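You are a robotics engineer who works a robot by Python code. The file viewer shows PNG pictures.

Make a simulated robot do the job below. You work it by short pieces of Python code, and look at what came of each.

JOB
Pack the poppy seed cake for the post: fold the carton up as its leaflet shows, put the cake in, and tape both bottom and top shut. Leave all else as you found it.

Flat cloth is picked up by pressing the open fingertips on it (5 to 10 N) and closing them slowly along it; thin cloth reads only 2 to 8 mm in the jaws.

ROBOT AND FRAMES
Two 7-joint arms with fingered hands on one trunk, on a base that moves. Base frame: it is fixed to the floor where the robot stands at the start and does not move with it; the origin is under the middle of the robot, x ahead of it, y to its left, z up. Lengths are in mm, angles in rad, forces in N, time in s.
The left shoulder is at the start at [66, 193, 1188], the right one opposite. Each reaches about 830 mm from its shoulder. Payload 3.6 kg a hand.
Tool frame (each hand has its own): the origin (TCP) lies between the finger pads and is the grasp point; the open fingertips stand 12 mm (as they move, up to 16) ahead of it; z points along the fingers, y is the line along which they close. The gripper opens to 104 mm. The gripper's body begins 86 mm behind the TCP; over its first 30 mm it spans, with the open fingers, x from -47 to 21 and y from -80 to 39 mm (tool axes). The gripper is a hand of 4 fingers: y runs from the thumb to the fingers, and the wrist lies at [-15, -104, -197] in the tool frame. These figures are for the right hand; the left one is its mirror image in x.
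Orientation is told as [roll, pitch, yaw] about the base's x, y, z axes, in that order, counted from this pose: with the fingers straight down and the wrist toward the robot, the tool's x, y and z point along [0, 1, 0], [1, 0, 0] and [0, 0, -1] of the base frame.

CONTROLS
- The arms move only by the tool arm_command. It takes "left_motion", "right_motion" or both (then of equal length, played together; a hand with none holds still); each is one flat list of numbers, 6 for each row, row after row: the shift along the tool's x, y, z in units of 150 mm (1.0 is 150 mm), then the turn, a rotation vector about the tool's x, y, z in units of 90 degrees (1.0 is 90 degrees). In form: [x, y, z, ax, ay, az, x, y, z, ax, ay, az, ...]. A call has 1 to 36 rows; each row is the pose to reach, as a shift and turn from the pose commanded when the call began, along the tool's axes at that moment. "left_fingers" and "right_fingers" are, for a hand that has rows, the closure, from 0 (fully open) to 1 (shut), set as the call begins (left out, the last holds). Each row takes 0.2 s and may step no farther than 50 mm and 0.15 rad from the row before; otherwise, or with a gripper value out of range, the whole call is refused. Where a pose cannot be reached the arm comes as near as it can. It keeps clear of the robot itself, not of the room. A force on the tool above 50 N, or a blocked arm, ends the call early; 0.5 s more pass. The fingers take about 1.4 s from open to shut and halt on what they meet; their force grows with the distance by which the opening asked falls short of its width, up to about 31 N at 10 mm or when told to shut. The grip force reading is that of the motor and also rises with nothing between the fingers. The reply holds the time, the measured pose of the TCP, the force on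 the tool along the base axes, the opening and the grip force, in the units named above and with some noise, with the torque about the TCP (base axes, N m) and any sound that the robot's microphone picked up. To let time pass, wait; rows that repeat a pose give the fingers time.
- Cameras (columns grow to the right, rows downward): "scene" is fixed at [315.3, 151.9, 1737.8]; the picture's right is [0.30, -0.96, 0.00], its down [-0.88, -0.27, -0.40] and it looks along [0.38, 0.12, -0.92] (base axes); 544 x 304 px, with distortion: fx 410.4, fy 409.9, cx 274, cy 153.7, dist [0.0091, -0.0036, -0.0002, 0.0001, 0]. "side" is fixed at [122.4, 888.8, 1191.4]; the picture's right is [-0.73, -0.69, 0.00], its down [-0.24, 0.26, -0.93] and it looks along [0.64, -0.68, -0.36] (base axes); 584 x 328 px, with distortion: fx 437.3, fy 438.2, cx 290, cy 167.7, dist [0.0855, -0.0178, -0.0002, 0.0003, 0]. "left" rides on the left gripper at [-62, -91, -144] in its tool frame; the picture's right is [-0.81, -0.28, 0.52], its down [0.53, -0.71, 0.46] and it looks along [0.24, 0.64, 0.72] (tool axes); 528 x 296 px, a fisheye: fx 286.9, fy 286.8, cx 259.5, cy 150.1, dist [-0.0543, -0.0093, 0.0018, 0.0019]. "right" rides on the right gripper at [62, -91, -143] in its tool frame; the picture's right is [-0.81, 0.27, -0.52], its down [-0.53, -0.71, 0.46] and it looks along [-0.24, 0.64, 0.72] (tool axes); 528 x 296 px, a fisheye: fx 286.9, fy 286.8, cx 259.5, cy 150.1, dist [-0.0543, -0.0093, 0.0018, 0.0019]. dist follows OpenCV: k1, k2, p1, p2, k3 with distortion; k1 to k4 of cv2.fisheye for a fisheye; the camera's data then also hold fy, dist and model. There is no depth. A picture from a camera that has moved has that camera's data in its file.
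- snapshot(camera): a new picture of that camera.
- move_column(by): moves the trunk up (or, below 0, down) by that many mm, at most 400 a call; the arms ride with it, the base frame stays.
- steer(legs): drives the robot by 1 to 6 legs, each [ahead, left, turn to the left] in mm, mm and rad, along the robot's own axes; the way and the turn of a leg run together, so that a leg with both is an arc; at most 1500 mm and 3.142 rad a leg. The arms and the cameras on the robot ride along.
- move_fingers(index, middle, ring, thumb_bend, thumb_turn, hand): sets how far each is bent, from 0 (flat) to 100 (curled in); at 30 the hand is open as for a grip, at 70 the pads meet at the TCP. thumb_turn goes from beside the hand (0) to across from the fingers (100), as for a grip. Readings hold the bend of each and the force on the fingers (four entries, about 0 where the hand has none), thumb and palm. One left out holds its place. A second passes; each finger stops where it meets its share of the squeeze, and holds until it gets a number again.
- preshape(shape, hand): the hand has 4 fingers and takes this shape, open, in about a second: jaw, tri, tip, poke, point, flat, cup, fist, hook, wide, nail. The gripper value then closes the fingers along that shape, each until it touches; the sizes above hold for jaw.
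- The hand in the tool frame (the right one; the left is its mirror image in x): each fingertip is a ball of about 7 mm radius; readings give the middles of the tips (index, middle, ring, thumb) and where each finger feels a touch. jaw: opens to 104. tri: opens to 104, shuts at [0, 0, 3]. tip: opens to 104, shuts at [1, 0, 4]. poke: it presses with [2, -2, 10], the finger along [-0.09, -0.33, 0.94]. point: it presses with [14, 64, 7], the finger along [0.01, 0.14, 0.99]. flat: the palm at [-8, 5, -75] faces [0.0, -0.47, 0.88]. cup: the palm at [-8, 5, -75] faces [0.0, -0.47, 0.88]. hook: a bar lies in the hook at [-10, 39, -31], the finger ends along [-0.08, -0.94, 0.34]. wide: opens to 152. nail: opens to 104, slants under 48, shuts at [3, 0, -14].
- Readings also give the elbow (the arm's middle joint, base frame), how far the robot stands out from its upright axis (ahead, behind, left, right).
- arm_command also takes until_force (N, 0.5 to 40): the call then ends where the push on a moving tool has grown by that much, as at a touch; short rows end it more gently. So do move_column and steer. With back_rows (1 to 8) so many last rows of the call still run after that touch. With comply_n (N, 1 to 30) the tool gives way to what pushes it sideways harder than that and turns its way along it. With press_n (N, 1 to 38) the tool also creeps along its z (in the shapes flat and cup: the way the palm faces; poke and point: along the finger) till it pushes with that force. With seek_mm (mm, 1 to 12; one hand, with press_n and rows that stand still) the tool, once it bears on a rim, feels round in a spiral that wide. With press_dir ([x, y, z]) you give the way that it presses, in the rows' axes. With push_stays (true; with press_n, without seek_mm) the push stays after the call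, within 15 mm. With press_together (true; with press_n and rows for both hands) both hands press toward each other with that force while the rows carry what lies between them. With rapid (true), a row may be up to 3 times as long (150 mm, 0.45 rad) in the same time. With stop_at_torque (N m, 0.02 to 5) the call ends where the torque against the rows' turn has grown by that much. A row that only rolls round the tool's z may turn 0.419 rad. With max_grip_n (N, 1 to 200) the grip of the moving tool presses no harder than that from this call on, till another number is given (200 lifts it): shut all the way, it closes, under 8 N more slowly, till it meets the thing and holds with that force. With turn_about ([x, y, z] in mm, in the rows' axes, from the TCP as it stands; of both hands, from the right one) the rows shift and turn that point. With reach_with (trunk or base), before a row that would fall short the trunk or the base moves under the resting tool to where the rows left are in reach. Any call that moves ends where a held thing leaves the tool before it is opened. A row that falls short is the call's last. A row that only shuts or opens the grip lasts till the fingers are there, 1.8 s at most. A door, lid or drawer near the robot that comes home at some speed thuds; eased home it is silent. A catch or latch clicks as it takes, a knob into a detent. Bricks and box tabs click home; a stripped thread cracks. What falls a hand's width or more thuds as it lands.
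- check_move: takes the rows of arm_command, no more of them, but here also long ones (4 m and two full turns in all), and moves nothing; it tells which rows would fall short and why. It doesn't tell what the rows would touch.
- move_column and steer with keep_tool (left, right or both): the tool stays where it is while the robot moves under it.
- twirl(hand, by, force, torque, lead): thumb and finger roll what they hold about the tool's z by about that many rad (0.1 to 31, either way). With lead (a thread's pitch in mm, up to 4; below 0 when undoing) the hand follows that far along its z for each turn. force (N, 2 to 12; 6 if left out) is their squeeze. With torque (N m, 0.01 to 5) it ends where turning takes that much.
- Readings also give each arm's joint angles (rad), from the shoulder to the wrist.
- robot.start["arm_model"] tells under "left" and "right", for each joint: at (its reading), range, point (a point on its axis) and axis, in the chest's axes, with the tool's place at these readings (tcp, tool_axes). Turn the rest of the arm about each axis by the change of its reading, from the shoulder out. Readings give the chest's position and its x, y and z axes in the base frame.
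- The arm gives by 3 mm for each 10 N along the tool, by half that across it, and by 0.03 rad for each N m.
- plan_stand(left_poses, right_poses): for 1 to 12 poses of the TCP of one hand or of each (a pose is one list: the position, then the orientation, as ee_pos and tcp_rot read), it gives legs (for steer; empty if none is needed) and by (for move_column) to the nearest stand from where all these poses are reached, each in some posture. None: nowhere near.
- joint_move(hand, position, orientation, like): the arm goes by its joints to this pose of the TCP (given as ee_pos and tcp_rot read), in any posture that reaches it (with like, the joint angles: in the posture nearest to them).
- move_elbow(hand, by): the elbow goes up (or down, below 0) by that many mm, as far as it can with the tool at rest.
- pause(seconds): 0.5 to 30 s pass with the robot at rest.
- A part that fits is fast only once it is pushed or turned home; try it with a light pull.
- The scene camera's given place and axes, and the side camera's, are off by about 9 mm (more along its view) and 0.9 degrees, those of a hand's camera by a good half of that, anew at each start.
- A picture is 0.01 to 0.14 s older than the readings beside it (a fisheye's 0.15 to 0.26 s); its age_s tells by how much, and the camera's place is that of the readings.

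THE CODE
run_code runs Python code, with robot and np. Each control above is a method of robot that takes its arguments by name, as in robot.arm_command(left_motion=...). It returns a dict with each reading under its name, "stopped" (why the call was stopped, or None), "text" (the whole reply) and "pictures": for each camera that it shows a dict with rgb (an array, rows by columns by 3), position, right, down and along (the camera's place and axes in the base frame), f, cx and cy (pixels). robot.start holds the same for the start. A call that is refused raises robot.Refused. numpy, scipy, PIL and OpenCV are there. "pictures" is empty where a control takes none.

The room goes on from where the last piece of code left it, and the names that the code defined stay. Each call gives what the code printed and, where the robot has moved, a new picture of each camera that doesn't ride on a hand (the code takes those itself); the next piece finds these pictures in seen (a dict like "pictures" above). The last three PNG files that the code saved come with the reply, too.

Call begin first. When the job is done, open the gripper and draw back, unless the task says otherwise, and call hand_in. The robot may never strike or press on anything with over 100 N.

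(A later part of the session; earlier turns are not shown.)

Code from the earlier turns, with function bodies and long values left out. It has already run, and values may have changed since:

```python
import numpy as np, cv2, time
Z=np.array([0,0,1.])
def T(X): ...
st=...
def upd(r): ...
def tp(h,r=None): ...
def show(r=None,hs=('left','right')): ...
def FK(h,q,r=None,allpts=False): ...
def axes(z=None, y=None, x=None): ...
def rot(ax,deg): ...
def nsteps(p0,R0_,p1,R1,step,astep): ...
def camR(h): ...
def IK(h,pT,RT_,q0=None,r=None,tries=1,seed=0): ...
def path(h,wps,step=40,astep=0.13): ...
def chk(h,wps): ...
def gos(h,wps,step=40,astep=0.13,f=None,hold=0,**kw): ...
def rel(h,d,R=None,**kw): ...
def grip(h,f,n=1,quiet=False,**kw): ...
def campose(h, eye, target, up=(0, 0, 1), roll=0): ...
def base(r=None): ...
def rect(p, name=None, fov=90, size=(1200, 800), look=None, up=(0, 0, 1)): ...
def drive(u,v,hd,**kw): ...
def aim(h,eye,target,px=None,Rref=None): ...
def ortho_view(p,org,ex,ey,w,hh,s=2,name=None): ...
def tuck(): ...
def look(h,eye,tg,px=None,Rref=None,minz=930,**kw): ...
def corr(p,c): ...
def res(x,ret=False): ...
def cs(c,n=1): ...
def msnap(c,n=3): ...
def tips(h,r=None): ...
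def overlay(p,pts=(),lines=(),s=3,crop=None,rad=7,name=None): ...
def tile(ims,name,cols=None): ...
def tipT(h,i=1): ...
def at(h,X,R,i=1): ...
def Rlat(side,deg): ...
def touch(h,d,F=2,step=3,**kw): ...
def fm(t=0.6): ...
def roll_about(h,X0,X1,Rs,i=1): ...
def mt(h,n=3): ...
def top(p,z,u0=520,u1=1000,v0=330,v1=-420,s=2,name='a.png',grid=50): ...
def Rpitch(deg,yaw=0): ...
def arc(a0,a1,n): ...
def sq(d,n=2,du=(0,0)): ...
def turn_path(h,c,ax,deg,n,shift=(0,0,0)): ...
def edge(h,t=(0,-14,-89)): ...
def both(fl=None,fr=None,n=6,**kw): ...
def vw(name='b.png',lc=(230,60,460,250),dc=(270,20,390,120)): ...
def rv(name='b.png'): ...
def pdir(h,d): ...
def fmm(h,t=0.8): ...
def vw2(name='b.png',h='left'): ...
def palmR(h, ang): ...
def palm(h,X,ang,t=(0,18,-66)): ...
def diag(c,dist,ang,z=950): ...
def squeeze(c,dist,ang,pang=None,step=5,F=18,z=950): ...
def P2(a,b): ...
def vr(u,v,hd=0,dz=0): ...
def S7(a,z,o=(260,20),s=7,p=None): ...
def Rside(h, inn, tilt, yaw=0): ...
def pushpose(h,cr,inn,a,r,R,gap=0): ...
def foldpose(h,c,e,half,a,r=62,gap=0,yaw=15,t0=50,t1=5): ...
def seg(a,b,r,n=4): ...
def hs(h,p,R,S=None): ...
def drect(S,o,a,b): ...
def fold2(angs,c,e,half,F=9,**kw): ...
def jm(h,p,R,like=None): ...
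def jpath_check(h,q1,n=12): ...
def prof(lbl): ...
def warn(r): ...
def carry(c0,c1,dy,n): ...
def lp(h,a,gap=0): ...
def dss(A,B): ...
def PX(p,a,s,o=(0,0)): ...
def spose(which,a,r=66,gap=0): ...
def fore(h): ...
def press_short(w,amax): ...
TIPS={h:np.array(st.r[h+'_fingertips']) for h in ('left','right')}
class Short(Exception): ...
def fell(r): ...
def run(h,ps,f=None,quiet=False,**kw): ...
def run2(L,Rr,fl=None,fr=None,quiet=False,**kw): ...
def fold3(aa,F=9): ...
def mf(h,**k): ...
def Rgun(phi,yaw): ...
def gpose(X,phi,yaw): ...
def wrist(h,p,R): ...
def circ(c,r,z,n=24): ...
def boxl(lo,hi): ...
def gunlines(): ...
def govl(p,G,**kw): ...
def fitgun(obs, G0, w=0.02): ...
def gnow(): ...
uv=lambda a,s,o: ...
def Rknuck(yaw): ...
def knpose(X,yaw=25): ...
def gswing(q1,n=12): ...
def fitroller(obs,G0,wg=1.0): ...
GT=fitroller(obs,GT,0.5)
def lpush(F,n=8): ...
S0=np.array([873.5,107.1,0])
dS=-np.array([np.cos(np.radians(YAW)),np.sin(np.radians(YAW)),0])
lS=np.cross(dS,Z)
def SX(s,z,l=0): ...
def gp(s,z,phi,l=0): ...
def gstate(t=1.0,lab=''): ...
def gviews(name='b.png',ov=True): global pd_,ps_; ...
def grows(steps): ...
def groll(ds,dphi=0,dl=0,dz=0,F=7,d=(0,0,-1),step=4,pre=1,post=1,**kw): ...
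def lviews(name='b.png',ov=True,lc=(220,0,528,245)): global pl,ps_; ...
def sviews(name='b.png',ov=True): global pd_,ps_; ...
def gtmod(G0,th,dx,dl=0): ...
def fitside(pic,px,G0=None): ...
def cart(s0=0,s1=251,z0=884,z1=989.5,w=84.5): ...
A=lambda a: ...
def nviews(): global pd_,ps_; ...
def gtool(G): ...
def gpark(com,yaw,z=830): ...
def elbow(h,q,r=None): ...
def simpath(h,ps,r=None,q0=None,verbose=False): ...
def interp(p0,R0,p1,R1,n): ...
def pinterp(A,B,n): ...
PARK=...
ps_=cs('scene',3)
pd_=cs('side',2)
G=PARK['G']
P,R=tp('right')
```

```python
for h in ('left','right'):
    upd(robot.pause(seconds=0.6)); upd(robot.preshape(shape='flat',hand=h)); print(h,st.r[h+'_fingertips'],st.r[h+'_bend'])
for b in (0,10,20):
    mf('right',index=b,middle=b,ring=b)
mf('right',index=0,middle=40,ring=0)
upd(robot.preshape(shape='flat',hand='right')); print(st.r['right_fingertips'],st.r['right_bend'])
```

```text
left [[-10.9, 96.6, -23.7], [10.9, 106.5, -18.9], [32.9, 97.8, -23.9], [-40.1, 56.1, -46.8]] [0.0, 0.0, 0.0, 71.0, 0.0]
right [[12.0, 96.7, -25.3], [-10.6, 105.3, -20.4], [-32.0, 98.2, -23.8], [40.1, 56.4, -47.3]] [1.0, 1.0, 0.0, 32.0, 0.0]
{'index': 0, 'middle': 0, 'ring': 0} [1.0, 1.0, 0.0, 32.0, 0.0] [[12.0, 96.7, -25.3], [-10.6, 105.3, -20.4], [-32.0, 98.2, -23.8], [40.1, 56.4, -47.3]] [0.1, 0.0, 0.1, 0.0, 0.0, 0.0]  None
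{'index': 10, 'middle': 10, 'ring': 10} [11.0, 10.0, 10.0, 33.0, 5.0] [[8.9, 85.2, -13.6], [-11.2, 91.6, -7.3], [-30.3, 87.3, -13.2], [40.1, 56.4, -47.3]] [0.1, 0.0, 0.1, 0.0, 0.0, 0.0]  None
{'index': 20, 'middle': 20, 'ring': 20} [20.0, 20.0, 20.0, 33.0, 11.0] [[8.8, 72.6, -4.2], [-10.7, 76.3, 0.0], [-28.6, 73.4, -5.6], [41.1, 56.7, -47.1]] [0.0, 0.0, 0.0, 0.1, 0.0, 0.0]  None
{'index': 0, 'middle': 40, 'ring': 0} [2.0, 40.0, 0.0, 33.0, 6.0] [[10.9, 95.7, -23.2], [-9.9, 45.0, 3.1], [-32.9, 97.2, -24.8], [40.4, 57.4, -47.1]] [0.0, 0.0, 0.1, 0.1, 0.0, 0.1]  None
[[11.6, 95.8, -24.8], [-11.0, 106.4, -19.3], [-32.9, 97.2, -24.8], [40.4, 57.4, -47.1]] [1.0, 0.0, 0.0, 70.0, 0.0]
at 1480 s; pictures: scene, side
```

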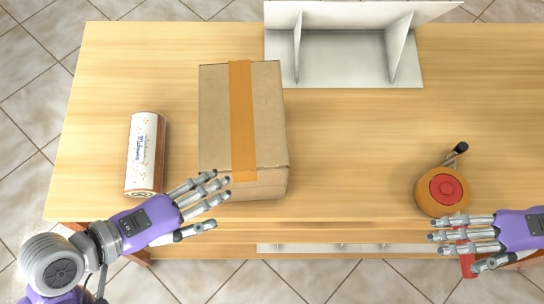

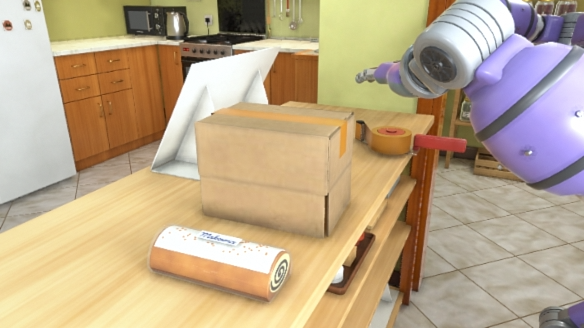

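```python
MT={'right':np.array([-10.5,97,-24.3]),'left':np.array([10.5,97,-24.3])}
def flippose(h,c,th,a,yaw=4.2,gap=0.):
    eL=rot(Z,yaw)@[1.,0,0]; eW=rot(Z,yaw)@[0,1.,0]; n=eW if h=='right' else -eW
    d=np.cos(np.radians(th))*Z+np.sin(np.radians(th))*eL; A_=np.radians(a)
    R=axes(z=n*np.cos(A_)-d*np.sin(A_),y=n*np.sin(A_)+d*np.cos(A_))
    return at(h,np.array(c,float)-n*(84.5+7+gap),R,MT[h])
c0=SX(125.5,927); print(c0)
def flipplan(h,c0,c1,cm,a0=48,am=35,a1=25):
    ps=[flippose(h,c0,0,a0)]
    ps+=[flippose(h,c0+(cm-c0)*k/3,0,a0) for k in (1,2,3)]
    ps+=[flippose(h,cm,th,np.interp(th,[0,90,180],[a0,am,a1])) for th in range(15,181,15)]
    ps+=[flippose(h,cm+(c1-cm)*k/3,180,a1) for k in (1,2,3)]
    return ps
cm=np.array([725,100,1005.]); c1=np.array([747,105,862.])
for dzz in (0,):
  r=vr(200,100,0,dzz)
  for h in ('right','left'):
    ps=flipplan(h,c0,c1,cm)
    sols=IK(h,*ps[9],r=r,tries=12)
    for e,q in sols: print(h,round(e,1),q.round(2),T(FK(h,q,r=r,allpts=True)[2][3]).round())
```

```text
[748.337  97.909 927.   ]
right 0.0 [ 1.35  1.03 -1.07  1.53 -0.28  1.18  2.98] [ 416. -348. 1053.]
right 0.0 [ 2.32  0.88 -2.55  1.53  0.56  1.26  2.34] [ 480. -324. 1192.]
right 0.0 [ 0.98  0.12  0.38  1.53 -1.44  1.99 -2.65] [ 436. -142.  901.]
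right 38.7 [ 2.45 -0.05  2.55  1.66 -1.6  -1.99 -1.27] [ 569.  -94. 1258.]
right 0.0 [-0.96  2.16  0.86  1.53  0.38  1.2   2.47] [ 463. -340. 1165.]
right 0.0 [ 0.92  0.32  0.16  1.53 -1.24  1.77 -2.7 ] [ 417. -196.  905.]
right 0.0 [ 0.91  0.49 -0.02  1.53 -1.07  1.6  -2.77] [ 407. -240.  921.]
right 0.0 [ 0.93  0.66 -0.22  1.53 -0.89  1.45 -2.87] [ 401. -279.  946.]
right 0.0 [ 2.1   1.01 -2.15  1.53 -2.84 -1.18 -0.61] [ 456. -346. 1152.]
right 38.7 [ 2.45 -0.05  2.55  1.66 -1.6  -1.99 -1.27] [ 569.  -94. 1258.]
right 0.0 [ 0.97  0.75 -0.36  1.53  2.37 -1.38  0.19] [ 401. -299.  965.]
right 0.0 [ 2.1   1.01 -2.15  1.53 -2.84 -1.18 -0.61] [ 456. -346. 1152.]
left 0.0 [ 0.73  0.62 -0.05  1.77  2.13 -1.31  0.37] [357. 472. 921.]
left 0.0 [ 2.37  1.03 -2.54  1.77  0.59  1.03  2.26] [ 444.  551. 1190.]
left 0.0 [ 0.83  0.09  0.41  1.77 -1.45  1.86 -2.58] [396. 332. 878.]
left 32.1 [ 2.49 -0.07  2.55  1.85 -1.54 -1.99 -1.36] [ 565.  285. 1268.]
left 0.0 [-0.91  2.03  0.81  1.77  0.45  0.97  2.37] [ 430.  562. 1168.]
left 0.0 [ 0.75  0.35  0.18  1.77 -1.24  1.57 -2.64] [370. 404. 887.]
left 0.0 [ 0.73  0.59 -0.02  1.77 -1.04  1.34 -2.75] [358. 464. 916.]
left 0.0 [ 0.74  0.72 -0.15  1.77 -0.9   1.22 -2.84] [356. 495. 940.]
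left 0.0 [ 2.04  1.17 -2.07  1.77 -2.84 -0.94 -0.65] [ 416.  569. 1144.]
left 32.1 [ 2.49 -0.07  2.55  1.85 -1.54 -1.99 -1.36] [ 565.  285. 1268.]
left 0.0 [ 0.76  0.8  -0.23  1.77  2.32 -1.16  0.25] [356. 510. 955.]
left 0.0 [ 2.04  1.17 -2.07  1.77 -2.84 -0.94 -0.65] [ 416.  569. 1144.]
at 1480 s; pictures: none, as the robot has not moved
```

```python
r=vr(200,100,0,0); QS={}
for h,seed in (('right',[0.97,0.75,-0.36,1.53,2.3,-1.38,0.19]),('left',[0.75,0.7,-0.15,1.77,2.2,-1.25,0.3])):
    ps=flipplan(h,c0,c1,cm)
    o1=simpath(h,ps[9::-1],r=r,q0=seed)[::-1]; o2=simpath(h,ps[10:],r=r,q0=seed)
    for (e,q,el),(p,R) in zip(o1+o2,ps): print(h,round(e,1),q.round(2),el.round(),'wrist',(p+R@[15 if h=='left' else -15,-104,-197]).round())
    QS[h]=o1[0][1]
```

```text
right 0.0 [ 1.32  0.41 -0.37  0.66  1.9  -1.73 -1.74] [ 501. -209.  985.] wrist [ 779. -257.  921.]
right 0.0 [ 1.25  0.46 -0.33  0.86  1.93 -1.7  -1.61] [ 485. -223.  975.] wrist [ 771. -257.  947.]
right 0.0 [ 1.22  0.49 -0.31  1.01  1.96 -1.68 -1.5 ] [ 475. -234.  971.] wrist [ 763. -256.  973.]
right 0.0 [ 1.2   0.52 -0.29  1.14  1.99 -1.67 -1.4 ] [ 468. -243.  970.] wrist [ 756. -255.  999.]
right 0.0 [ 1.17  0.53 -0.3   1.14  2.05 -1.68 -1.16] [ 463. -245.  967.] wrist [ 751. -255.  988.]
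right 0.0 [ 1.13  0.55 -0.31  1.18  2.11 -1.68 -0.91] [ 453. -250.  962.] wrist [ 742. -255.  980.]
right 0.0 [ 1.08  0.58 -0.31  1.25  2.18 -1.64 -0.64] [ 440. -258.  956.] wrist [ 729. -255.  976.]
right 0.0 [ 1.03  0.62 -0.31  1.34  2.25 -1.57 -0.36] [ 425. -269.  954.] wrist [ 713. -254.  978.]
right 0.0 [ 0.99  0.68 -0.32  1.44  2.31 -1.48 -0.08] [ 411. -282.  955.] wrist [ 698. -253.  986.]
right 0.0 [ 0.96  0.74 -0.34  1.53  2.35 -1.39  0.2 ] [ 401. -296.  963.] wrist [ 685. -252. 1000.]
right 0.0 [ 0.98  0.8  -0.38  1.6   2.39 -1.31  0.49] [ 399. -310.  976.] wrist [ 679. -251. 1020.]
right 0.0 [ 1.04  0.86 -0.44  1.64  2.41 -1.24  0.78] [ 402. -321.  993.] wrist [ 678. -248. 1041.]
right 0.0 [ 1.13  0.89 -0.51  1.64  2.42 -1.21  1.07] [ 412. -327. 1010.] wrist [ 685. -245. 1064.]
right 0.0 [ 1.24  0.9  -0.6   1.6   2.42 -1.22  1.36] [ 428. -327. 1026.] wrist [ 699. -242. 1085.]
right 0.0 [ 1.37  0.87 -0.69  1.52  2.41 -1.27  1.64] [ 448. -321. 1041.] wrist [ 719. -237. 1102.]
right 0.0 [ 1.49  0.82 -0.77  1.4   2.41 -1.35  1.88] [ 472. -308. 1055.] wrist [ 745. -232. 1114.]
right 0.0 [ 1.43  0.78 -0.79  1.32  2.39 -1.36  1.77] [ 472. -298. 1038.] wrist [ 752. -231. 1067.]
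right 0.0 [ 1.39  0.72 -0.81  1.2   2.37 -1.38  1.66] [ 475. -284. 1021.] wrist [ 760. -229. 1019.]
right 0.0 [ 1.36  0.65 -0.83  1.05  2.34 -1.42  1.53] [ 482. -264. 1007.] wrist [ 767. -227.  971.]
left 0.0 [ 1.03  0.45 -0.16  1.11  1.85 -1.57 -1.52] [439. 423. 933.] wrist [727. 454. 921.]
left 0.0 [ 1.    0.48 -0.14  1.23  1.87 -1.56 -1.43] [431. 432. 932.] wrist [719. 454. 947.]
left 0.0 [ 0.99  0.51 -0.12  1.34  1.89 -1.55 -1.34] [425. 439. 933.] wrist [711. 455. 973.]
left 0.0 [ 0.98  0.53 -0.1   1.43  1.9  -1.54 -1.25] [421. 447. 936.] wrist [703. 456. 999.]
left 0.0 [ 0.95  0.54 -0.12  1.43  1.97 -1.55 -1.02] [415. 449. 933.] wrist [699. 455. 988.]
left 0.0 [ 0.91  0.55 -0.12  1.47  2.03 -1.54 -0.78] [405. 452. 929.] wrist [690. 454. 980.]
left 0.0 [ 0.86  0.57 -0.12  1.52  2.09 -1.49 -0.52] [392. 458. 926.] wrist [677. 451. 976.]
left 0.0 [ 0.81  0.6  -0.12  1.6   2.14 -1.43 -0.25] [377. 466. 925.] wrist [662. 449. 978.]
left 0.0 [ 0.76  0.65 -0.12  1.69  2.19 -1.34  0.03] [365. 477. 928.] wrist [647. 446. 986.]
left 0.0 [ 0.74  0.7  -0.13  1.77  2.22 -1.24  0.32] [356. 491. 936.] wrist [ 634.  443. 1000.]
left 0.0 [ 0.75  0.78 -0.17  1.83  2.25 -1.15  0.61] [355. 507. 950.] wrist [ 628.  440. 1020.]
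left 0.0 [ 0.8   0.85 -0.22  1.86  2.27 -1.08  0.91] [360. 522. 969.] wrist [ 628.  438. 1041.]
left 0.0 [ 0.89  0.91 -0.3   1.87  2.29 -1.04  1.2 ] [372. 533. 990.] wrist [ 635.  436. 1064.]
left 0.0 [ 1.02  0.94 -0.4   1.83  2.29 -1.04  1.5 ] [ 389.  537. 1008.] wrist [ 649.  434. 1085.]
left 0.0 [ 1.16  0.94 -0.49  1.76  2.3  -1.09  1.78] [ 411.  535. 1023.] wrist [ 670.  433. 1102.]
left 0.0 [ 1.29  0.9  -0.59  1.65  2.3  -1.17  2.03] [ 434.  526. 1035.] wrist [ 696.  432. 1114.]
left 0.0 [ 1.22  0.86 -0.6   1.57  2.29 -1.18  1.91] [ 431.  518. 1017.] wrist [ 703.  433. 1067.]
left 0.0 [ 1.17  0.81 -0.62  1.47  2.28 -1.21  1.79] [ 431.  506. 1000.] wrist [ 711.  435. 1019.]
left 0.0 [ 1.14  0.75 -0.64  1.33  2.26 -1.24  1.66] [434. 491. 984.] wrist [718. 437. 971.]
at 1480 s; pictures: none, as the robot has not moved
```

```python
(PL,RL),(PR_,RR)=tp('left'),tp('right')
run2(path('left',[(PL+[0,0,90],RL,4)]),path('right',[(PR_+[0,0,90],RR,4)]))
for h in ('left','right'): mf(h,index=0,middle=92,ring=0)
drive(212,68,0.06); print(base(),T(st.r['chest position']))
c0=SX(125.5,935)
pre={h:flippose(h,c0+[-40,0,200],0,55,gap=70) for h in ('left','right')}
for h in pre:
    s=IK(h,*pre[h],q0=QS[h]); print(h,pre[h][0].round(),s[0][0],s[0][1].round(2),jpath_check(h,s[0][1]),tp(h)[0])
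    QS[h]=s[0][1]
```

```text
left T [ 510.5  181.7 1106. ] x [ 0.82  0.58 -0.01] y [ 0.53 -0.75  0.4 ] z [ 0.23 -0.33 -0.92] F [-0.3 -0.5 -0.6] M [-0.02  0.04 -0.04] gap 0.0 gf 0.1 ff [0.0, 0.0, 0.0, 0.1, 0.0, 0.0] q [ 0.71  1.13  0.46  1.94  1.96 -1.45 -0.52]
right T [ 470.6 -301.  1109.7] x [-1.   -0.06  0.02] y [-0.04  0.89  0.45] z [-0.05  0.45 -0.89] F [-0.9 -0.5 -0.4] M [ 0.03 -0.02 -0.02] gap 96.0 gf 0.0 ff [0.0, 0.1, 0.1, 0.0, 0.0, 0.0] q [ 1.45  1.21 -0.56  1.96 -0.72  1.34  2.26]
{'index': 0, 'middle': 92, 'ring': 0} [0.0, 36.0, 0.0, 74.0, 6.0] [[-12.3, 98.1, -25.2], [11.9, 47.8, 10.4], [32.9, 97.8, -23.9], [-40.1, 56.1, -46.8]] [0.0, 0.0, 0.1, 0.1, 0.0, 0.0]  None
{'index': 0, 'middle': 92, 'ring': 0} [1.0, 36.0, 0.0, 33.0, 5.0] [[11.6, 95.8, -24.8], [-10.1, 46.6, 12.8], [-32.9, 97.2, -24.8], [40.4, 57.4, -47.1]] [0.0, 0.0, 0.0, 0.1, 0.0, 0.0]  None
base (array([214.059,  68.14 ]), 0.059299999999999964) None
(array([214.059,  68.14 ]), 0.059299999999999964) [ 264.799   70.777 1172.   ]
left [ 681.  324. 1059.] 0.0 [ 1.24  0.75 -0.09  1.46  2.06 -1.75 -0.98] (array([ 617.,  324., 1059.]), array([ 681.,  404., 1104.])) [ 616.029  403.305 1106.   ]
right [ 714. -129. 1059.] 0.0 [ 1.3   0.8  -0.21  1.41  2.12 -1.72 -1.04] (array([ 605., -221., 1054.]), array([ 917.,  -48., 1335.])) [ 605.81   -79.918 1108.5  ]
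at 1487 s; pictures: scene, side
```

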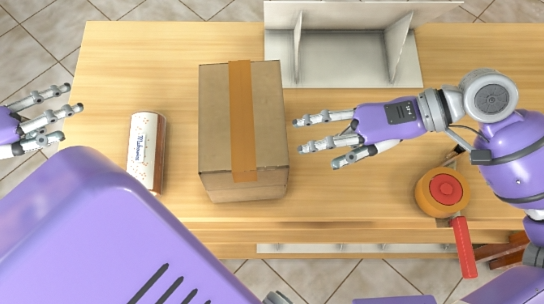

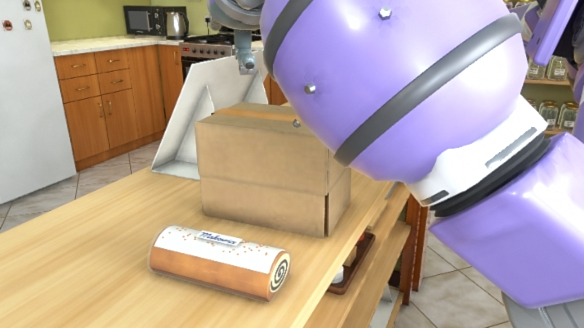

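```python
q0=np.array(st.r['right_joint angles']); q1=QS['right']
for k in range(0,11):
    q=q0+(q1-q0)*k/10; P,R,pts=FK('right',q,allpts=True); print(k,T(P).round(),T(P+R@MT['right']).round(),T(pts[5]).round(),T(pts[3]).round())
print(st.r['left_bend'],st.r['right_bend'])
```

```text
0 [ 605.  -80. 1108.] [ 608.   -3. 1174.] [ 645. -259. 1237.] [ 426. -400. 1110.]
1 [ 646.  -45. 1196.] [ 635.   -6. 1288.] [ 656. -265. 1236.] [ 434. -394. 1102.]
2 [ 704.  -56. 1280.] [ 685.  -50. 1378.] [ 667. -272. 1234.] [ 441. -388. 1095.]
3 [ 775. -103. 1330.] [ 753. -117. 1427.] [ 678. -279. 1230.] [ 449. -382. 1087.]
4 [ 845. -163. 1327.] [ 832. -185. 1425.] [ 688. -286. 1225.] [ 455. -375. 1078.]
5 [ 897. -208. 1276.] [ 904. -230. 1374.] [ 699. -293. 1219.] [ 462. -368. 1070.]
6 [ 917. -221. 1199.] [ 953. -235. 1292.] [ 709. -300. 1211.] [ 468. -361. 1062.]
7 [ 900. -202. 1124.] [ 960. -198. 1204.] [ 718. -307. 1201.] [ 473. -353. 1054.]
8 [ 851. -169. 1073.] [ 917. -135. 1141.] [ 727. -314. 1189.] [ 478. -345. 1045.]
9 [ 784. -139. 1054.] [ 831.  -79. 1120.] [ 736. -321. 1176.] [ 483. -337. 1037.]
10 [ 714. -129. 1059.] [ 720.  -63. 1135.] [ 744. -326. 1161.] [ 487. -328. 1029.]
[0.0, 92.0, 0.0, 74.0, 11.0] [1.0, 91.0, 0.0, 33.0, 9.0]
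at 1487 s; pictures: none, as the robot has not moved
```

```python
gos('left',[pre['left']],step=25,astep=0.1)
try:
    jm('right',*pre['right'],like=QS['right'])
except robot.Refused as e: print('refused',e)
print(T(st.r['left_elbow']),T(st.r['right_elbow']))
```

```text
left T [ 682.3  324.5 1059.7] x [ 1.    0.07 -0.  ] y [ 0.06 -0.81  0.58] z [ 0.04 -0.58 -0.82] F [0.4 0.3 0.2] M [ 0.04 -0.01  0.  ] gap 38.7 gf 0.1 ff [0.0, 0.0, 0.0, 0.1, 0.0, 0.0] q [ 1.25  0.8  -0.16  1.46  2.12 -1.7  -1.02]
right T [ 715.  -129.  1058.9] x [-1.   -0.07  0.  ] y [-0.06  0.82  0.57] z [-0.04  0.57 -0.82] F [-0.5 -1.2  0. ] M [-0.06  0.01 -0.01] gap 38.1 gf 0.0 ff [0.0, 0.1, 0.0, 0.0, 0.1, 0.0] q [ 1.37  0.92 -0.42  1.41  2.28 -1.6  -1.13]
[ 429.016  498.563 1020.9  ] [ 475.548 -352.092 1055.3  ]
at 1494 s; pictures: scene, side
```

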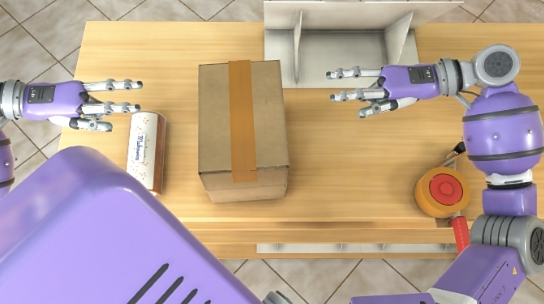

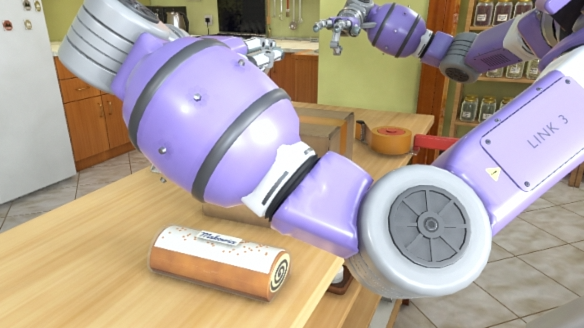

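```python
def mv2(fl,fr,step=15,astep=0.08,**kw):
    n=max(nsteps(*tp('left'),*fl,step,astep),nsteps(*tp('right'),*fr,step,astep))
    return run2(path('left',[fl+(n,)]),path('right',[fr+(n,)]),**kw)
def fl2(c,th,a,gap=0,yaw=4.2,**kw): return mv2(flippose('left',c,th,a,yaw,gap),flippose('right',c,th,a,yaw,gap),**kw)
def tipsW(h): 
    P,R=tp(h); return P+np.array(st.r[h+'_fingertips'])@R.T
fl2(c0+Z*75,0,55,gap=14)
ps_=cs('scene',2)
overlay(ps_,lines=cart(),pts=list(tipsW('left'))+list(tipsW('right')),s=4,crop=(80,20,420,230),name='a.png')
for h in ('left','right'): print(((tipsW(h)-np.r_[S0[:2],0])@np.c_[dS,lS,Z]).round(1))
```

```text
left T [724.5 268.8 932. ] x [ 1.    0.07 -0.  ] y [ 0.05 -0.82  0.57] z [ 0.04 -0.57 -0.82] F [-0.1  0.  -1.2] M [-0.02  0.02 -0.02] gap 38.7 gf 0.0 ff [0.1, 0.0, 0.0, 0.1, 0.0, 0.0] q [ 1.17  0.61 -0.27  1.29  1.92 -1.6  -1.28]
right T [750.1 -73.6 933.8] x [-1.   -0.07  0.  ] y [-0.06  0.82  0.57] z [-0.04  0.57 -0.82] F [-0.5  0.1 -0.5] M [-0.01 -0.03 -0.02] gap 38.1 gf 0.0 ff [0.0, 0.1, 0.0, 0.1, 0.0, 0.0] q [ 1.26  0.71 -0.5   1.23  2.1  -1.52 -1.36]
[[ 148.8  107.8 1007.5]
 [ 126.4  207.1  959.8]
 [ 104.2  105.4 1007.5]
 [ 176.9  153.2 1002.5]]
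[[ 147.8 -106.9 1009. ]
 [ 125.9 -205.8  961.3]
 [ 103.3 -105.8 1009.8]
 [ 176.6 -151.1 1005.3]]
at 1496 s; pictures: scene, side, a.png
```

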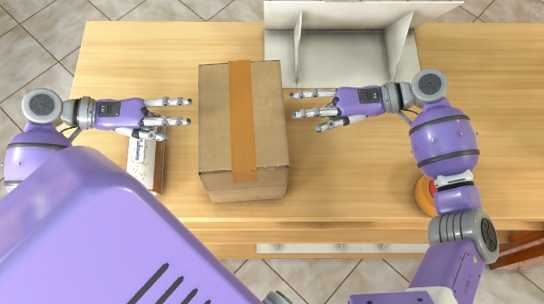

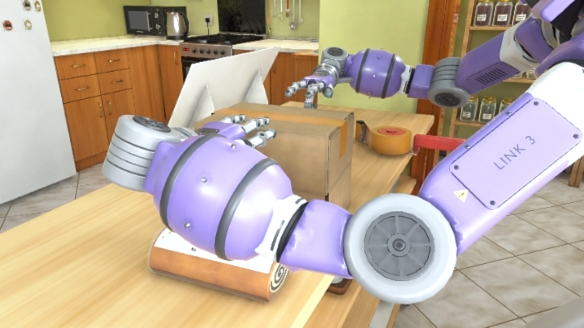

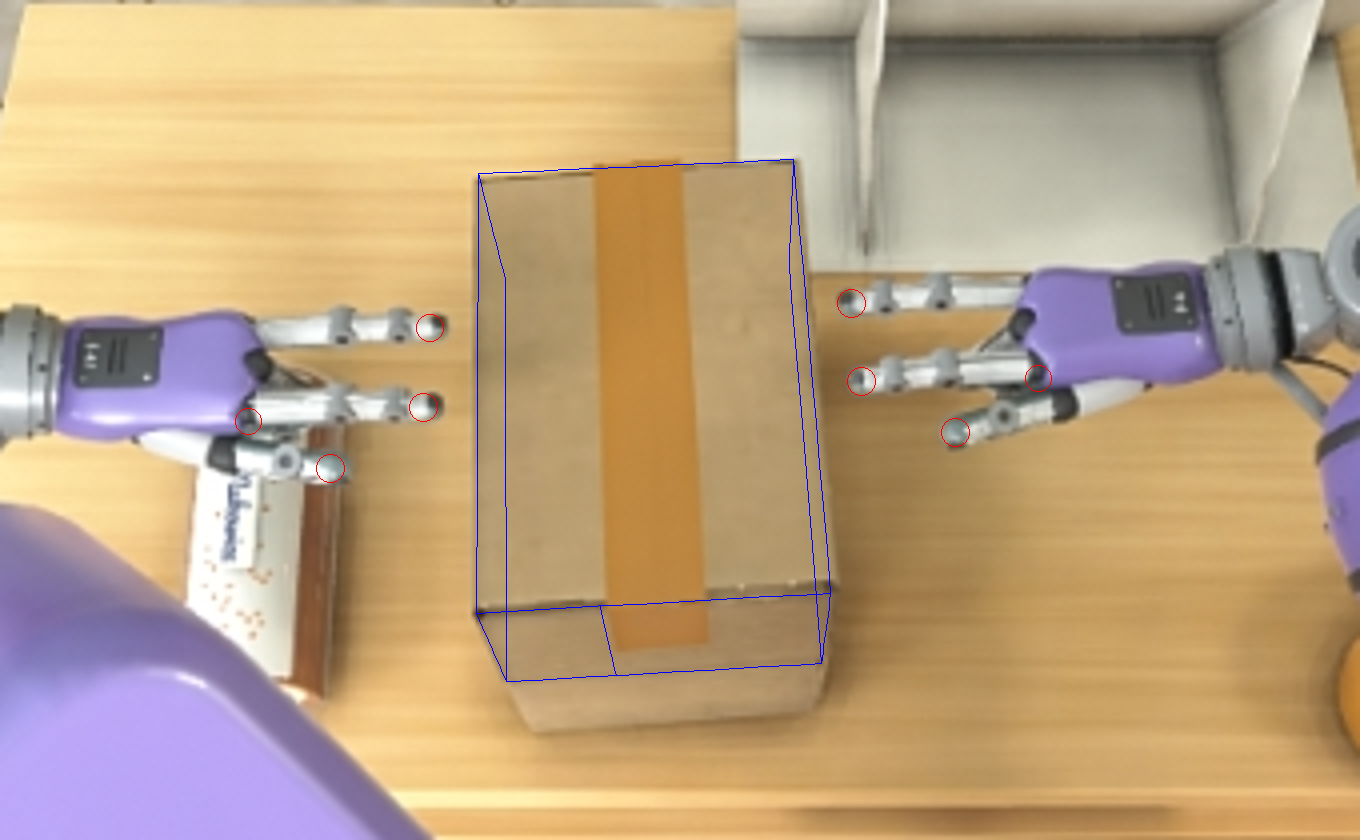

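```python
c0=SX(125.5,938,-0.5)
fl2(c0,0,55,gap=12,step=8,until_force=4)
for g in (5,2.5,1,0,-1,-2):
    fl2(c0,0,55,gap=g,step=2,quiet=True); r=upd(robot.pause(seconds=0.6))
    print(g,T(r['left_mean force']).round(1),T(r['right_mean force']).round(1),r['left_finger forces'],r['right_finger forces'])
    if abs(T(r['left_mean force'])[1])>2.5: break
for h in ('left','right'): print(((tipsW(h)-np.r_[S0[:2],0])@np.c_[dS,lS,Z]).round(1))
```

```text
left T [726.7 264.5 864.7] x [ 1.    0.08 -0.  ] y [ 0.06 -0.82  0.57] z [ 0.04 -0.57 -0.82] F [ 0.4 -0.5 -0.3] M [-0.01  0.01 -0.01] gap 38.7 gf 0.1 ff [0.0, 0.0, 0.0, 0.1, 0.1, 0.0] q [ 1.12  0.57 -0.32  1.15  1.9  -1.57 -1.46]
right T [751.6 -72.2 863. ] x [-1.   -0.07  0.  ] y [-0.06  0.82  0.58] z [-0.04  0.57 -0.82] F [-0.3  0.1  1. ] M [ 0.   -0.02  0.  ] gap 38.1 gf 0.0 ff [0.0, 0.0, 0.0, 0.0, 0.0, 0.0] q [ 1.21  0.65 -0.54  1.07  2.07 -1.52 -1.55]
5 [0.  0.5 0. ] [-0.2 -0.6 -0.2] [0.0, 0.0, 1.0, 0.1, 0.0, 0.0] [0.0, 0.0, 1.2, 0.0, 0.1, 0.0]
2.5 [-0.3  2.8 -0.1] [ 0.2 -3.  -0.2] [0.0, 0.0, 2.4, 0.1, 0.0, 0.1] [0.1, 0.0, 2.3, 0.0, 0.1, 0.1]
[[148.1  97.2 937.6]
 [125.6 196.  889.2]
 [104.3  94.8 939.6]
 [176.3 142.4 931.9]]
[[ 147.3  -95.8  940.4]
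 [ 124.7 -195.4  890.8]
 [ 103.   -93.6  945. ]
 [ 175.7 -141.   934.9]]
at 1503 s; pictures: scene, side
```

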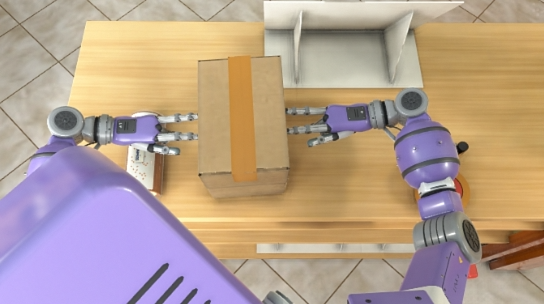

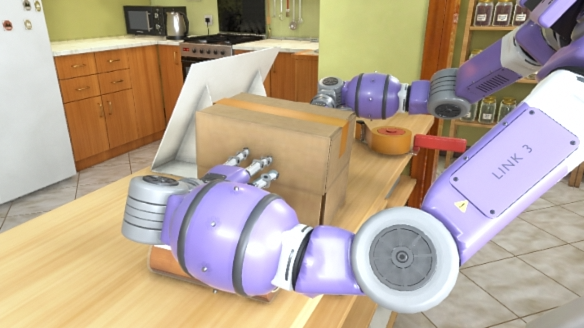

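```python
ps_=cs('scene',2); pd_=cs('side',2)
overlay(ps_,lines=cart(),pts=list(tipsW('left'))+list(tipsW('right')),s=5,crop=(120,30,380,220),name='a.png')
overlay(pd_,lines=cart(),pts=list(tipsW('left')),s=5,crop=(150,70,400,250),name='b.png')
pl=cs('left',2); overlay(pl,s=2.6,name='c.png'); print(st.r['left_bend'],st.r['right_bend'],st.r['left_touch'],st.r['right_touch'])
```

```text
[0.0, 92.0, 0.0, 74.0, 11.0] [0.0, 92.0, 0.0, 33.0, 9.0] [None, None, [29.7, 105.8, -23.7], None] [None, None, [-31.7, 108.4, -27.6], None]
at 1504 s; pictures: a.png, b.png, c.png
```

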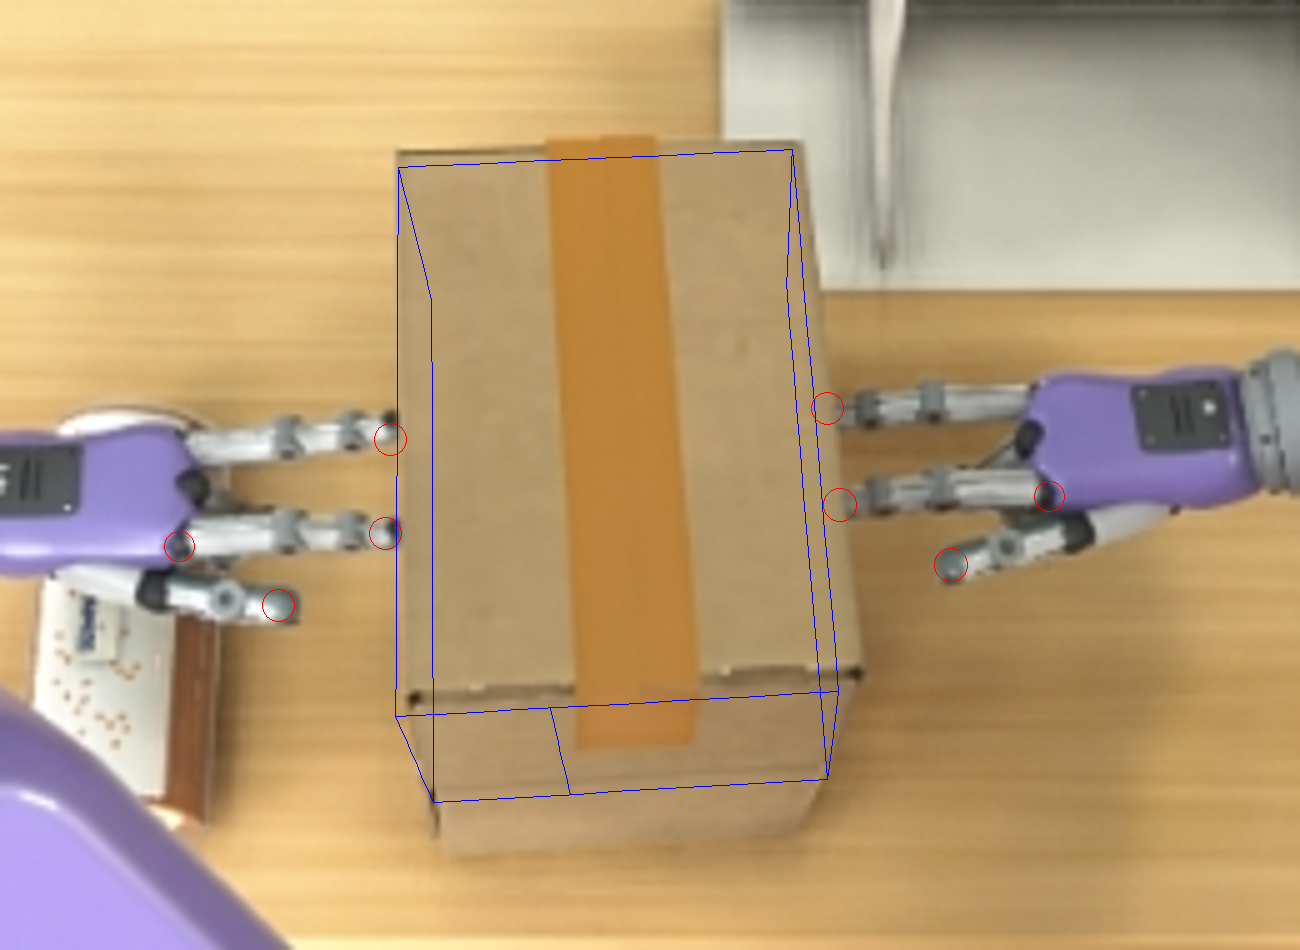

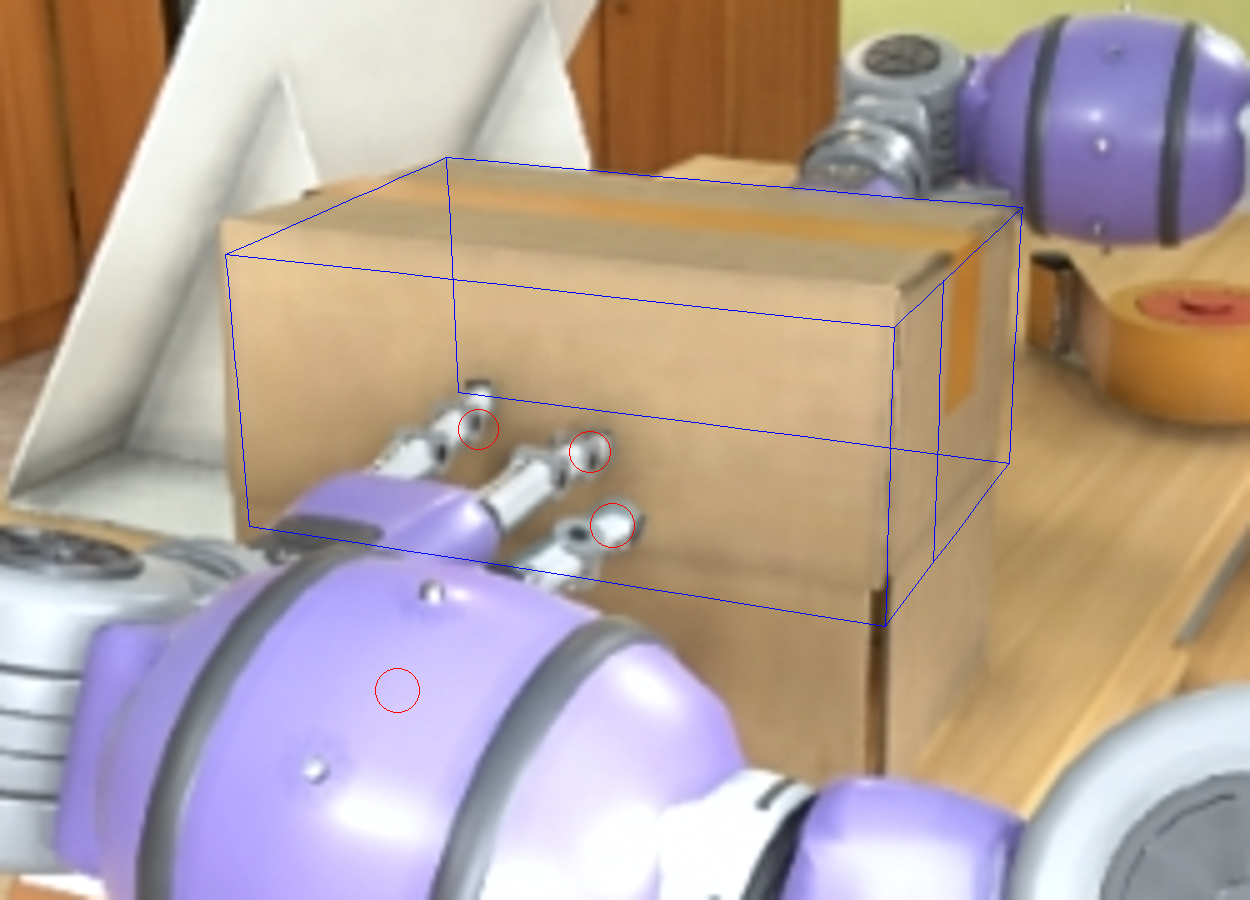

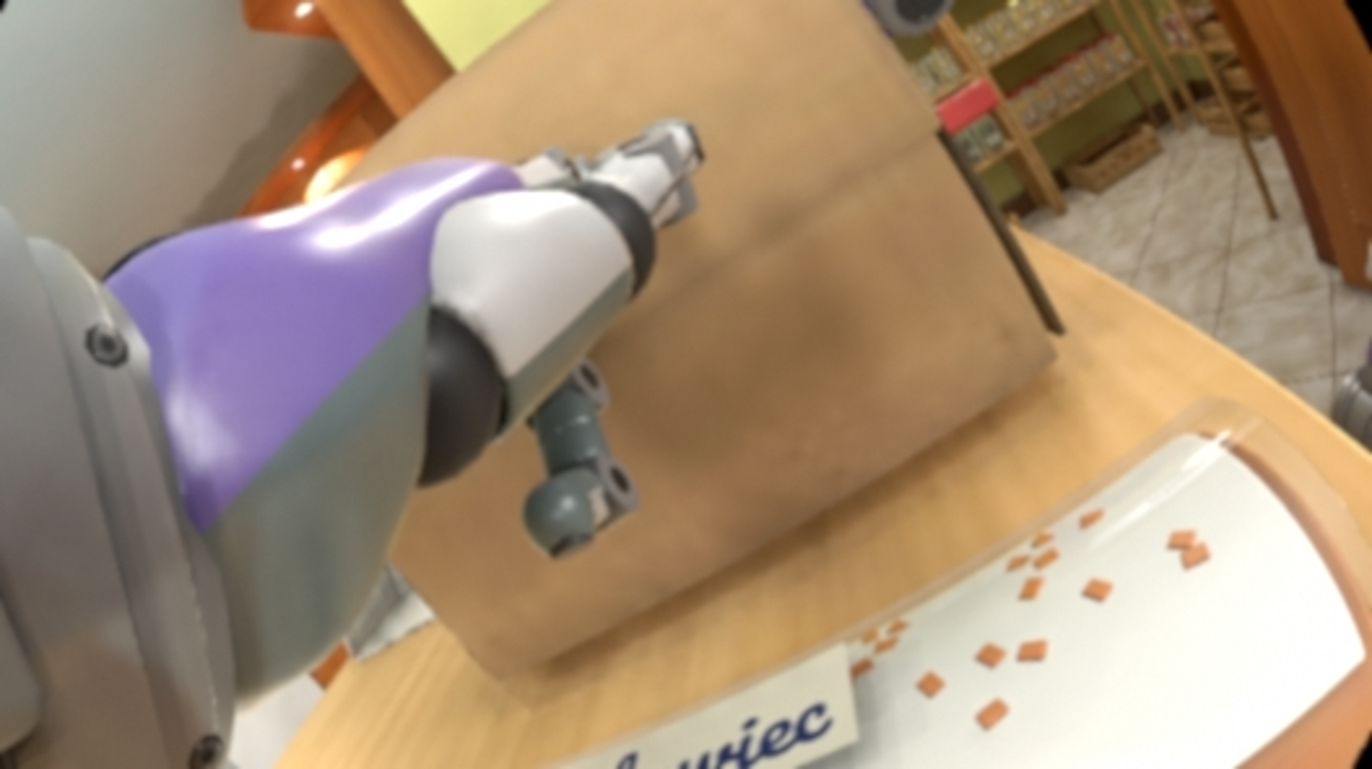

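```python
fl2(c0-Z*6,0,55,gap=4,step=1,quiet=True)
fl2(c0-Z*8,0,55,gap=9,step=1,quiet=True)
fl2(c0+Z*10,0,55,gap=15,step=4,quiet=True)
fl2(c0+Z*110,0,55,gap=25,step=20,quiet=True)
for h in ('left','right'): upd(robot.preshape(shape='jaw',hand=h))
both(1,1,n=10,max_grip_n=200); both(1,1,n=4); show(); print(st.r['left_fingertips'],st.r['right_fingertips'])
ps_=cs('scene',2); pd_=cs('side',2)
tile([overlay(ps_,lines=cart(),s=4.5,crop=(150,30,350,220)),overlay(pd_,lines=cart(),s=4.5,crop=(170,70,370,250))],'b.png')
```

```text
left T [725.2 278.5 971.2] x [1.   0.07 0.  ] y [ 0.06 -0.82  0.57] z [ 0.04 -0.57 -0.82] F [-0.8 -0.7  0.4] M [-0.02 -0.   -0.01] gap 0.0 gf 31.4 ff [0.0, 0.0, 0.0, 0.0, 0.0, 0.0] q [ 1.22  0.64 -0.25  1.32  1.96 -1.63 -1.2 ]
right T [749.6 -84.4 971.6] x [-1.   -0.07  0.  ] y [-0.06  0.82  0.57] z [-0.04  0.57 -0.82] F [ 0.1  1.  -0.6] M [0.01 0.01 0.01] gap 0.3 gf 30.2 ff [0.0, 0.0, 0.1, 0.0, 0.0, 0.0] q [ 1.32  0.74 -0.48  1.25  2.12 -1.56 -1.3 ]
[[-7.6, 3.6, 4.1], [7.1, 1.5, 4.2], [27.1, 4.0, -0.6], [-1.6, 0.1, 0.9]] [[5.7, -1.8, 2.2], [-13.1, 3.1, 3.6], [-27.2, 2.8, -0.3], [-2.6, 6.6, -3.3]]
at 1520 s; pictures: scene, side, b.png
```

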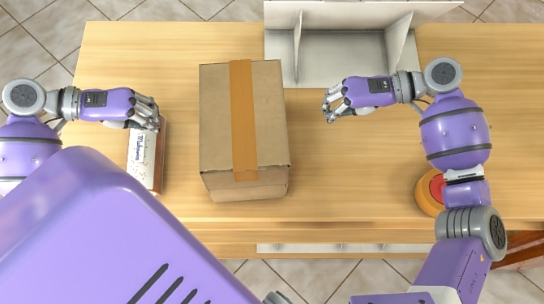

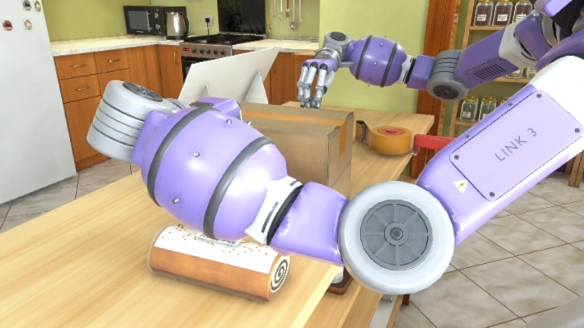

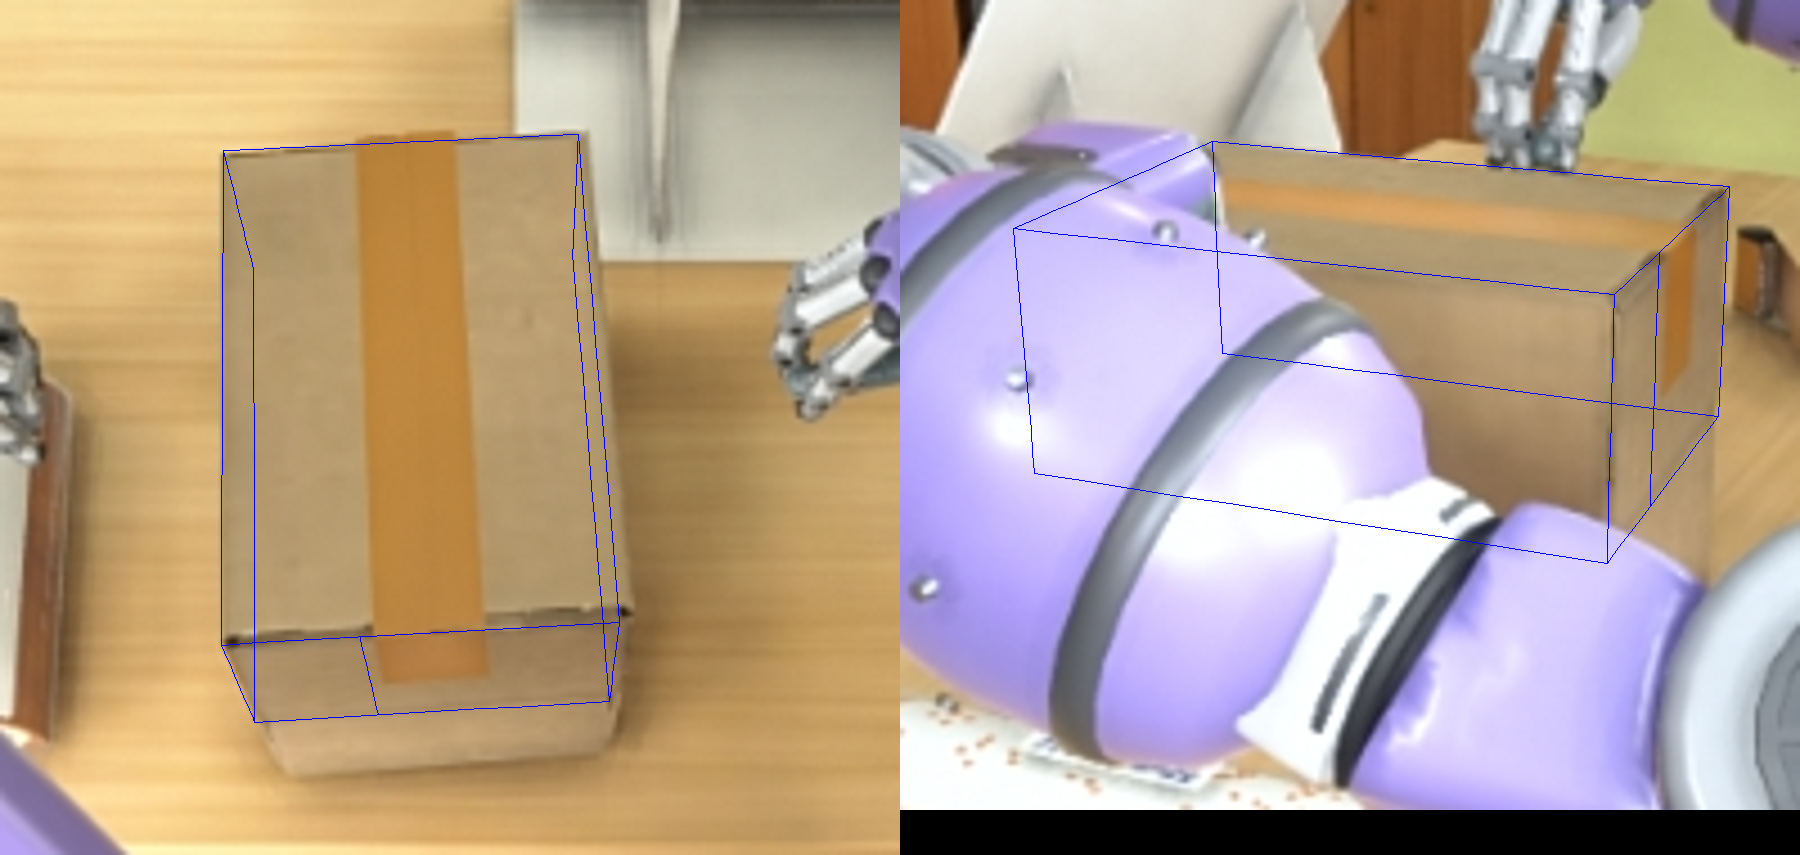

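```python
both(0,0,n=8); upd(robot.pause(seconds=0.6)); print(st.r['left_fingertips'],st.r['right_fingertips'])
both(1,1,n=10); upd(robot.pause(seconds=0.6)); print(st.r['left_fingertips'],st.r['right_fingertips'],st.r['left_gripper_force'],st.r['right_gripper_force'],st.r['left_bend'],st.r['right_bend']); print(TIPS if 'TIPS' in globals() else None)
```

```text
[[-6.5, 58.4, 3.5], [10.2, 58.7, 3.3], [28.0, 59.8, -0.5], [-0.2, -60.0, 2.2]] [[6.2, 58.9, 2.5], [-11.5, 59.4, 3.9], [-28.4, 58.8, -0.4], [-0.3, -58.9, 1.7]]
[[-6.2, 5.0, 3.9], [10.7, 2.8, 4.5], [27.3, 4.4, -0.7], [0.0, -9.6, 3.2]] [[6.7, -0.6, 3.2], [-8.2, 4.4, 3.5], [-27.9, 4.2, 0.1], [0.2, 3.8, -1.0]] 27.4 31.1 [70.0, 71.0, 71.0, 69.0, 100.0] [72.0, 71.0, 71.0, 75.0, 100.0]
{'left': array([[-5.9,  1.9,  3.6],
       [11.8,  2. ,  3.4],
       [26.9,  1.9,  1.1],
       [ 2.3, -3.9,  2. ]]), 'right': array([[  6.4,   2.6,   3.8],
       [-11.1,   2.1,   2.5],
       [-27.7,   3.5,  -0.4],
       [ -1. ,  -3. ,   1.1]])}
at 1536 s; pictures: scene, side
```

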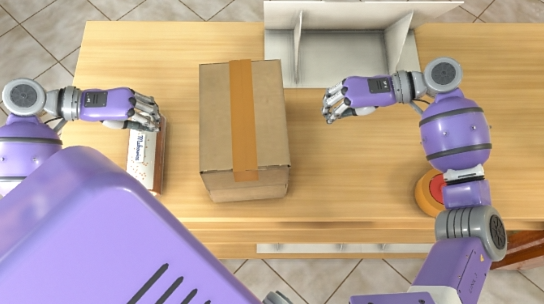

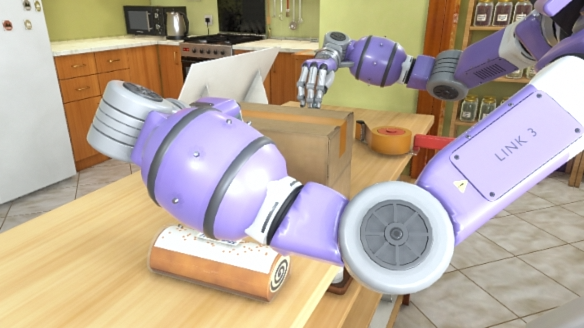

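```python
MT={'right':np.array([-2.,2.5,3.4]),'left':np.array([2.,3.5,4.0])}
c0=SX(123.5,918,-2.5); cm=np.array([725,75,1005.]); c1=np.array([745,60,872.])
for h in ('right','left'):
    ps=flipplan(h,c0,c1,cm,a0=36,am=25,a1=5)
    o=simpath(h,ps)
    for i in (0,3,6,9,12,15,18): print(h,round(o[i][0],1),o[i][1].round(2),o[i][2].round(),'wrist',(ps[i][0]+ps[i][1]@[15 if h=='left' else -15,-104,-197]).round())
    print(max(x[0] for x in o))
```

```text
right 0.0 [ 1.18  0.5  -0.43  1.07  2.23 -1.49 -1.53] [ 499. -246.  962.] wrist [ 787. -219.  950.]
right 0.0 [ 1.15  0.64 -0.36  1.39  2.3  -1.41 -1.29] [ 482. -287.  976.] wrist [ 761. -239. 1037.]
right 0.0 [ 1.16  0.67 -0.48  1.31  2.43 -1.3  -0.65] [ 480. -293.  980.] wrist [ 764. -241. 1003.]
right 0.0 [ 1.13  0.82 -0.64  1.44  2.51 -1.06  0.06] [ 459. -326.  994.] wrist [ 737. -243.  992.]
right 0.0 [ 1.28  1.05 -0.92  1.67  2.43 -0.83  0.96] [ 445. -371. 1050.] wrist [ 703. -240. 1032.]
right 0.0 [ 1.62  1.03 -1.17  1.61  2.29 -1.15  1.88] [ 479. -363. 1094.] wrist [ 734. -226. 1094.]
right 0.0 [ 1.43  0.87 -1.2   1.28  2.29 -1.14  1.54] [ 491. -331. 1040.] wrist [ 754. -241.  961.]
0.0
left 0.0 [ 1.1   0.39 -0.22  1.14  2.03 -1.54 -1.45] [452. 389. 940.] wrist [740. 413. 949.]
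left 0.0 [ 1.07  0.45 -0.19  1.5   2.05 -1.41 -1.14] [442. 404. 941.] wrist [ 715.  392. 1036.]
left 0.0 [ 1.06  0.48 -0.27  1.43  2.15 -1.29 -0.49] [435. 412. 941.] wrist [ 717.  395. 1002.]
left 0.0 [ 0.99  0.62 -0.39  1.55  2.17 -1.05  0.27] [408. 445. 947.] wrist [689. 392. 992.]
left 0.0 [ 1.08  0.88 -0.63  1.78  2.05 -0.83  1.26] [393. 501. 998.] wrist [ 656.  384. 1032.]
left 0.0 [ 1.41  0.9  -0.86  1.71  2.03 -1.17  2.12] [ 436.  504. 1048.] wrist [ 690.  374. 1095.]
left 0.0 [ 1.25  0.73 -0.93  1.43  1.97 -1.09  1.82] [442. 465. 994.] wrist [710. 359. 962.]
0.0
at 1536 s; pictures: none, as the robot has not moved
```

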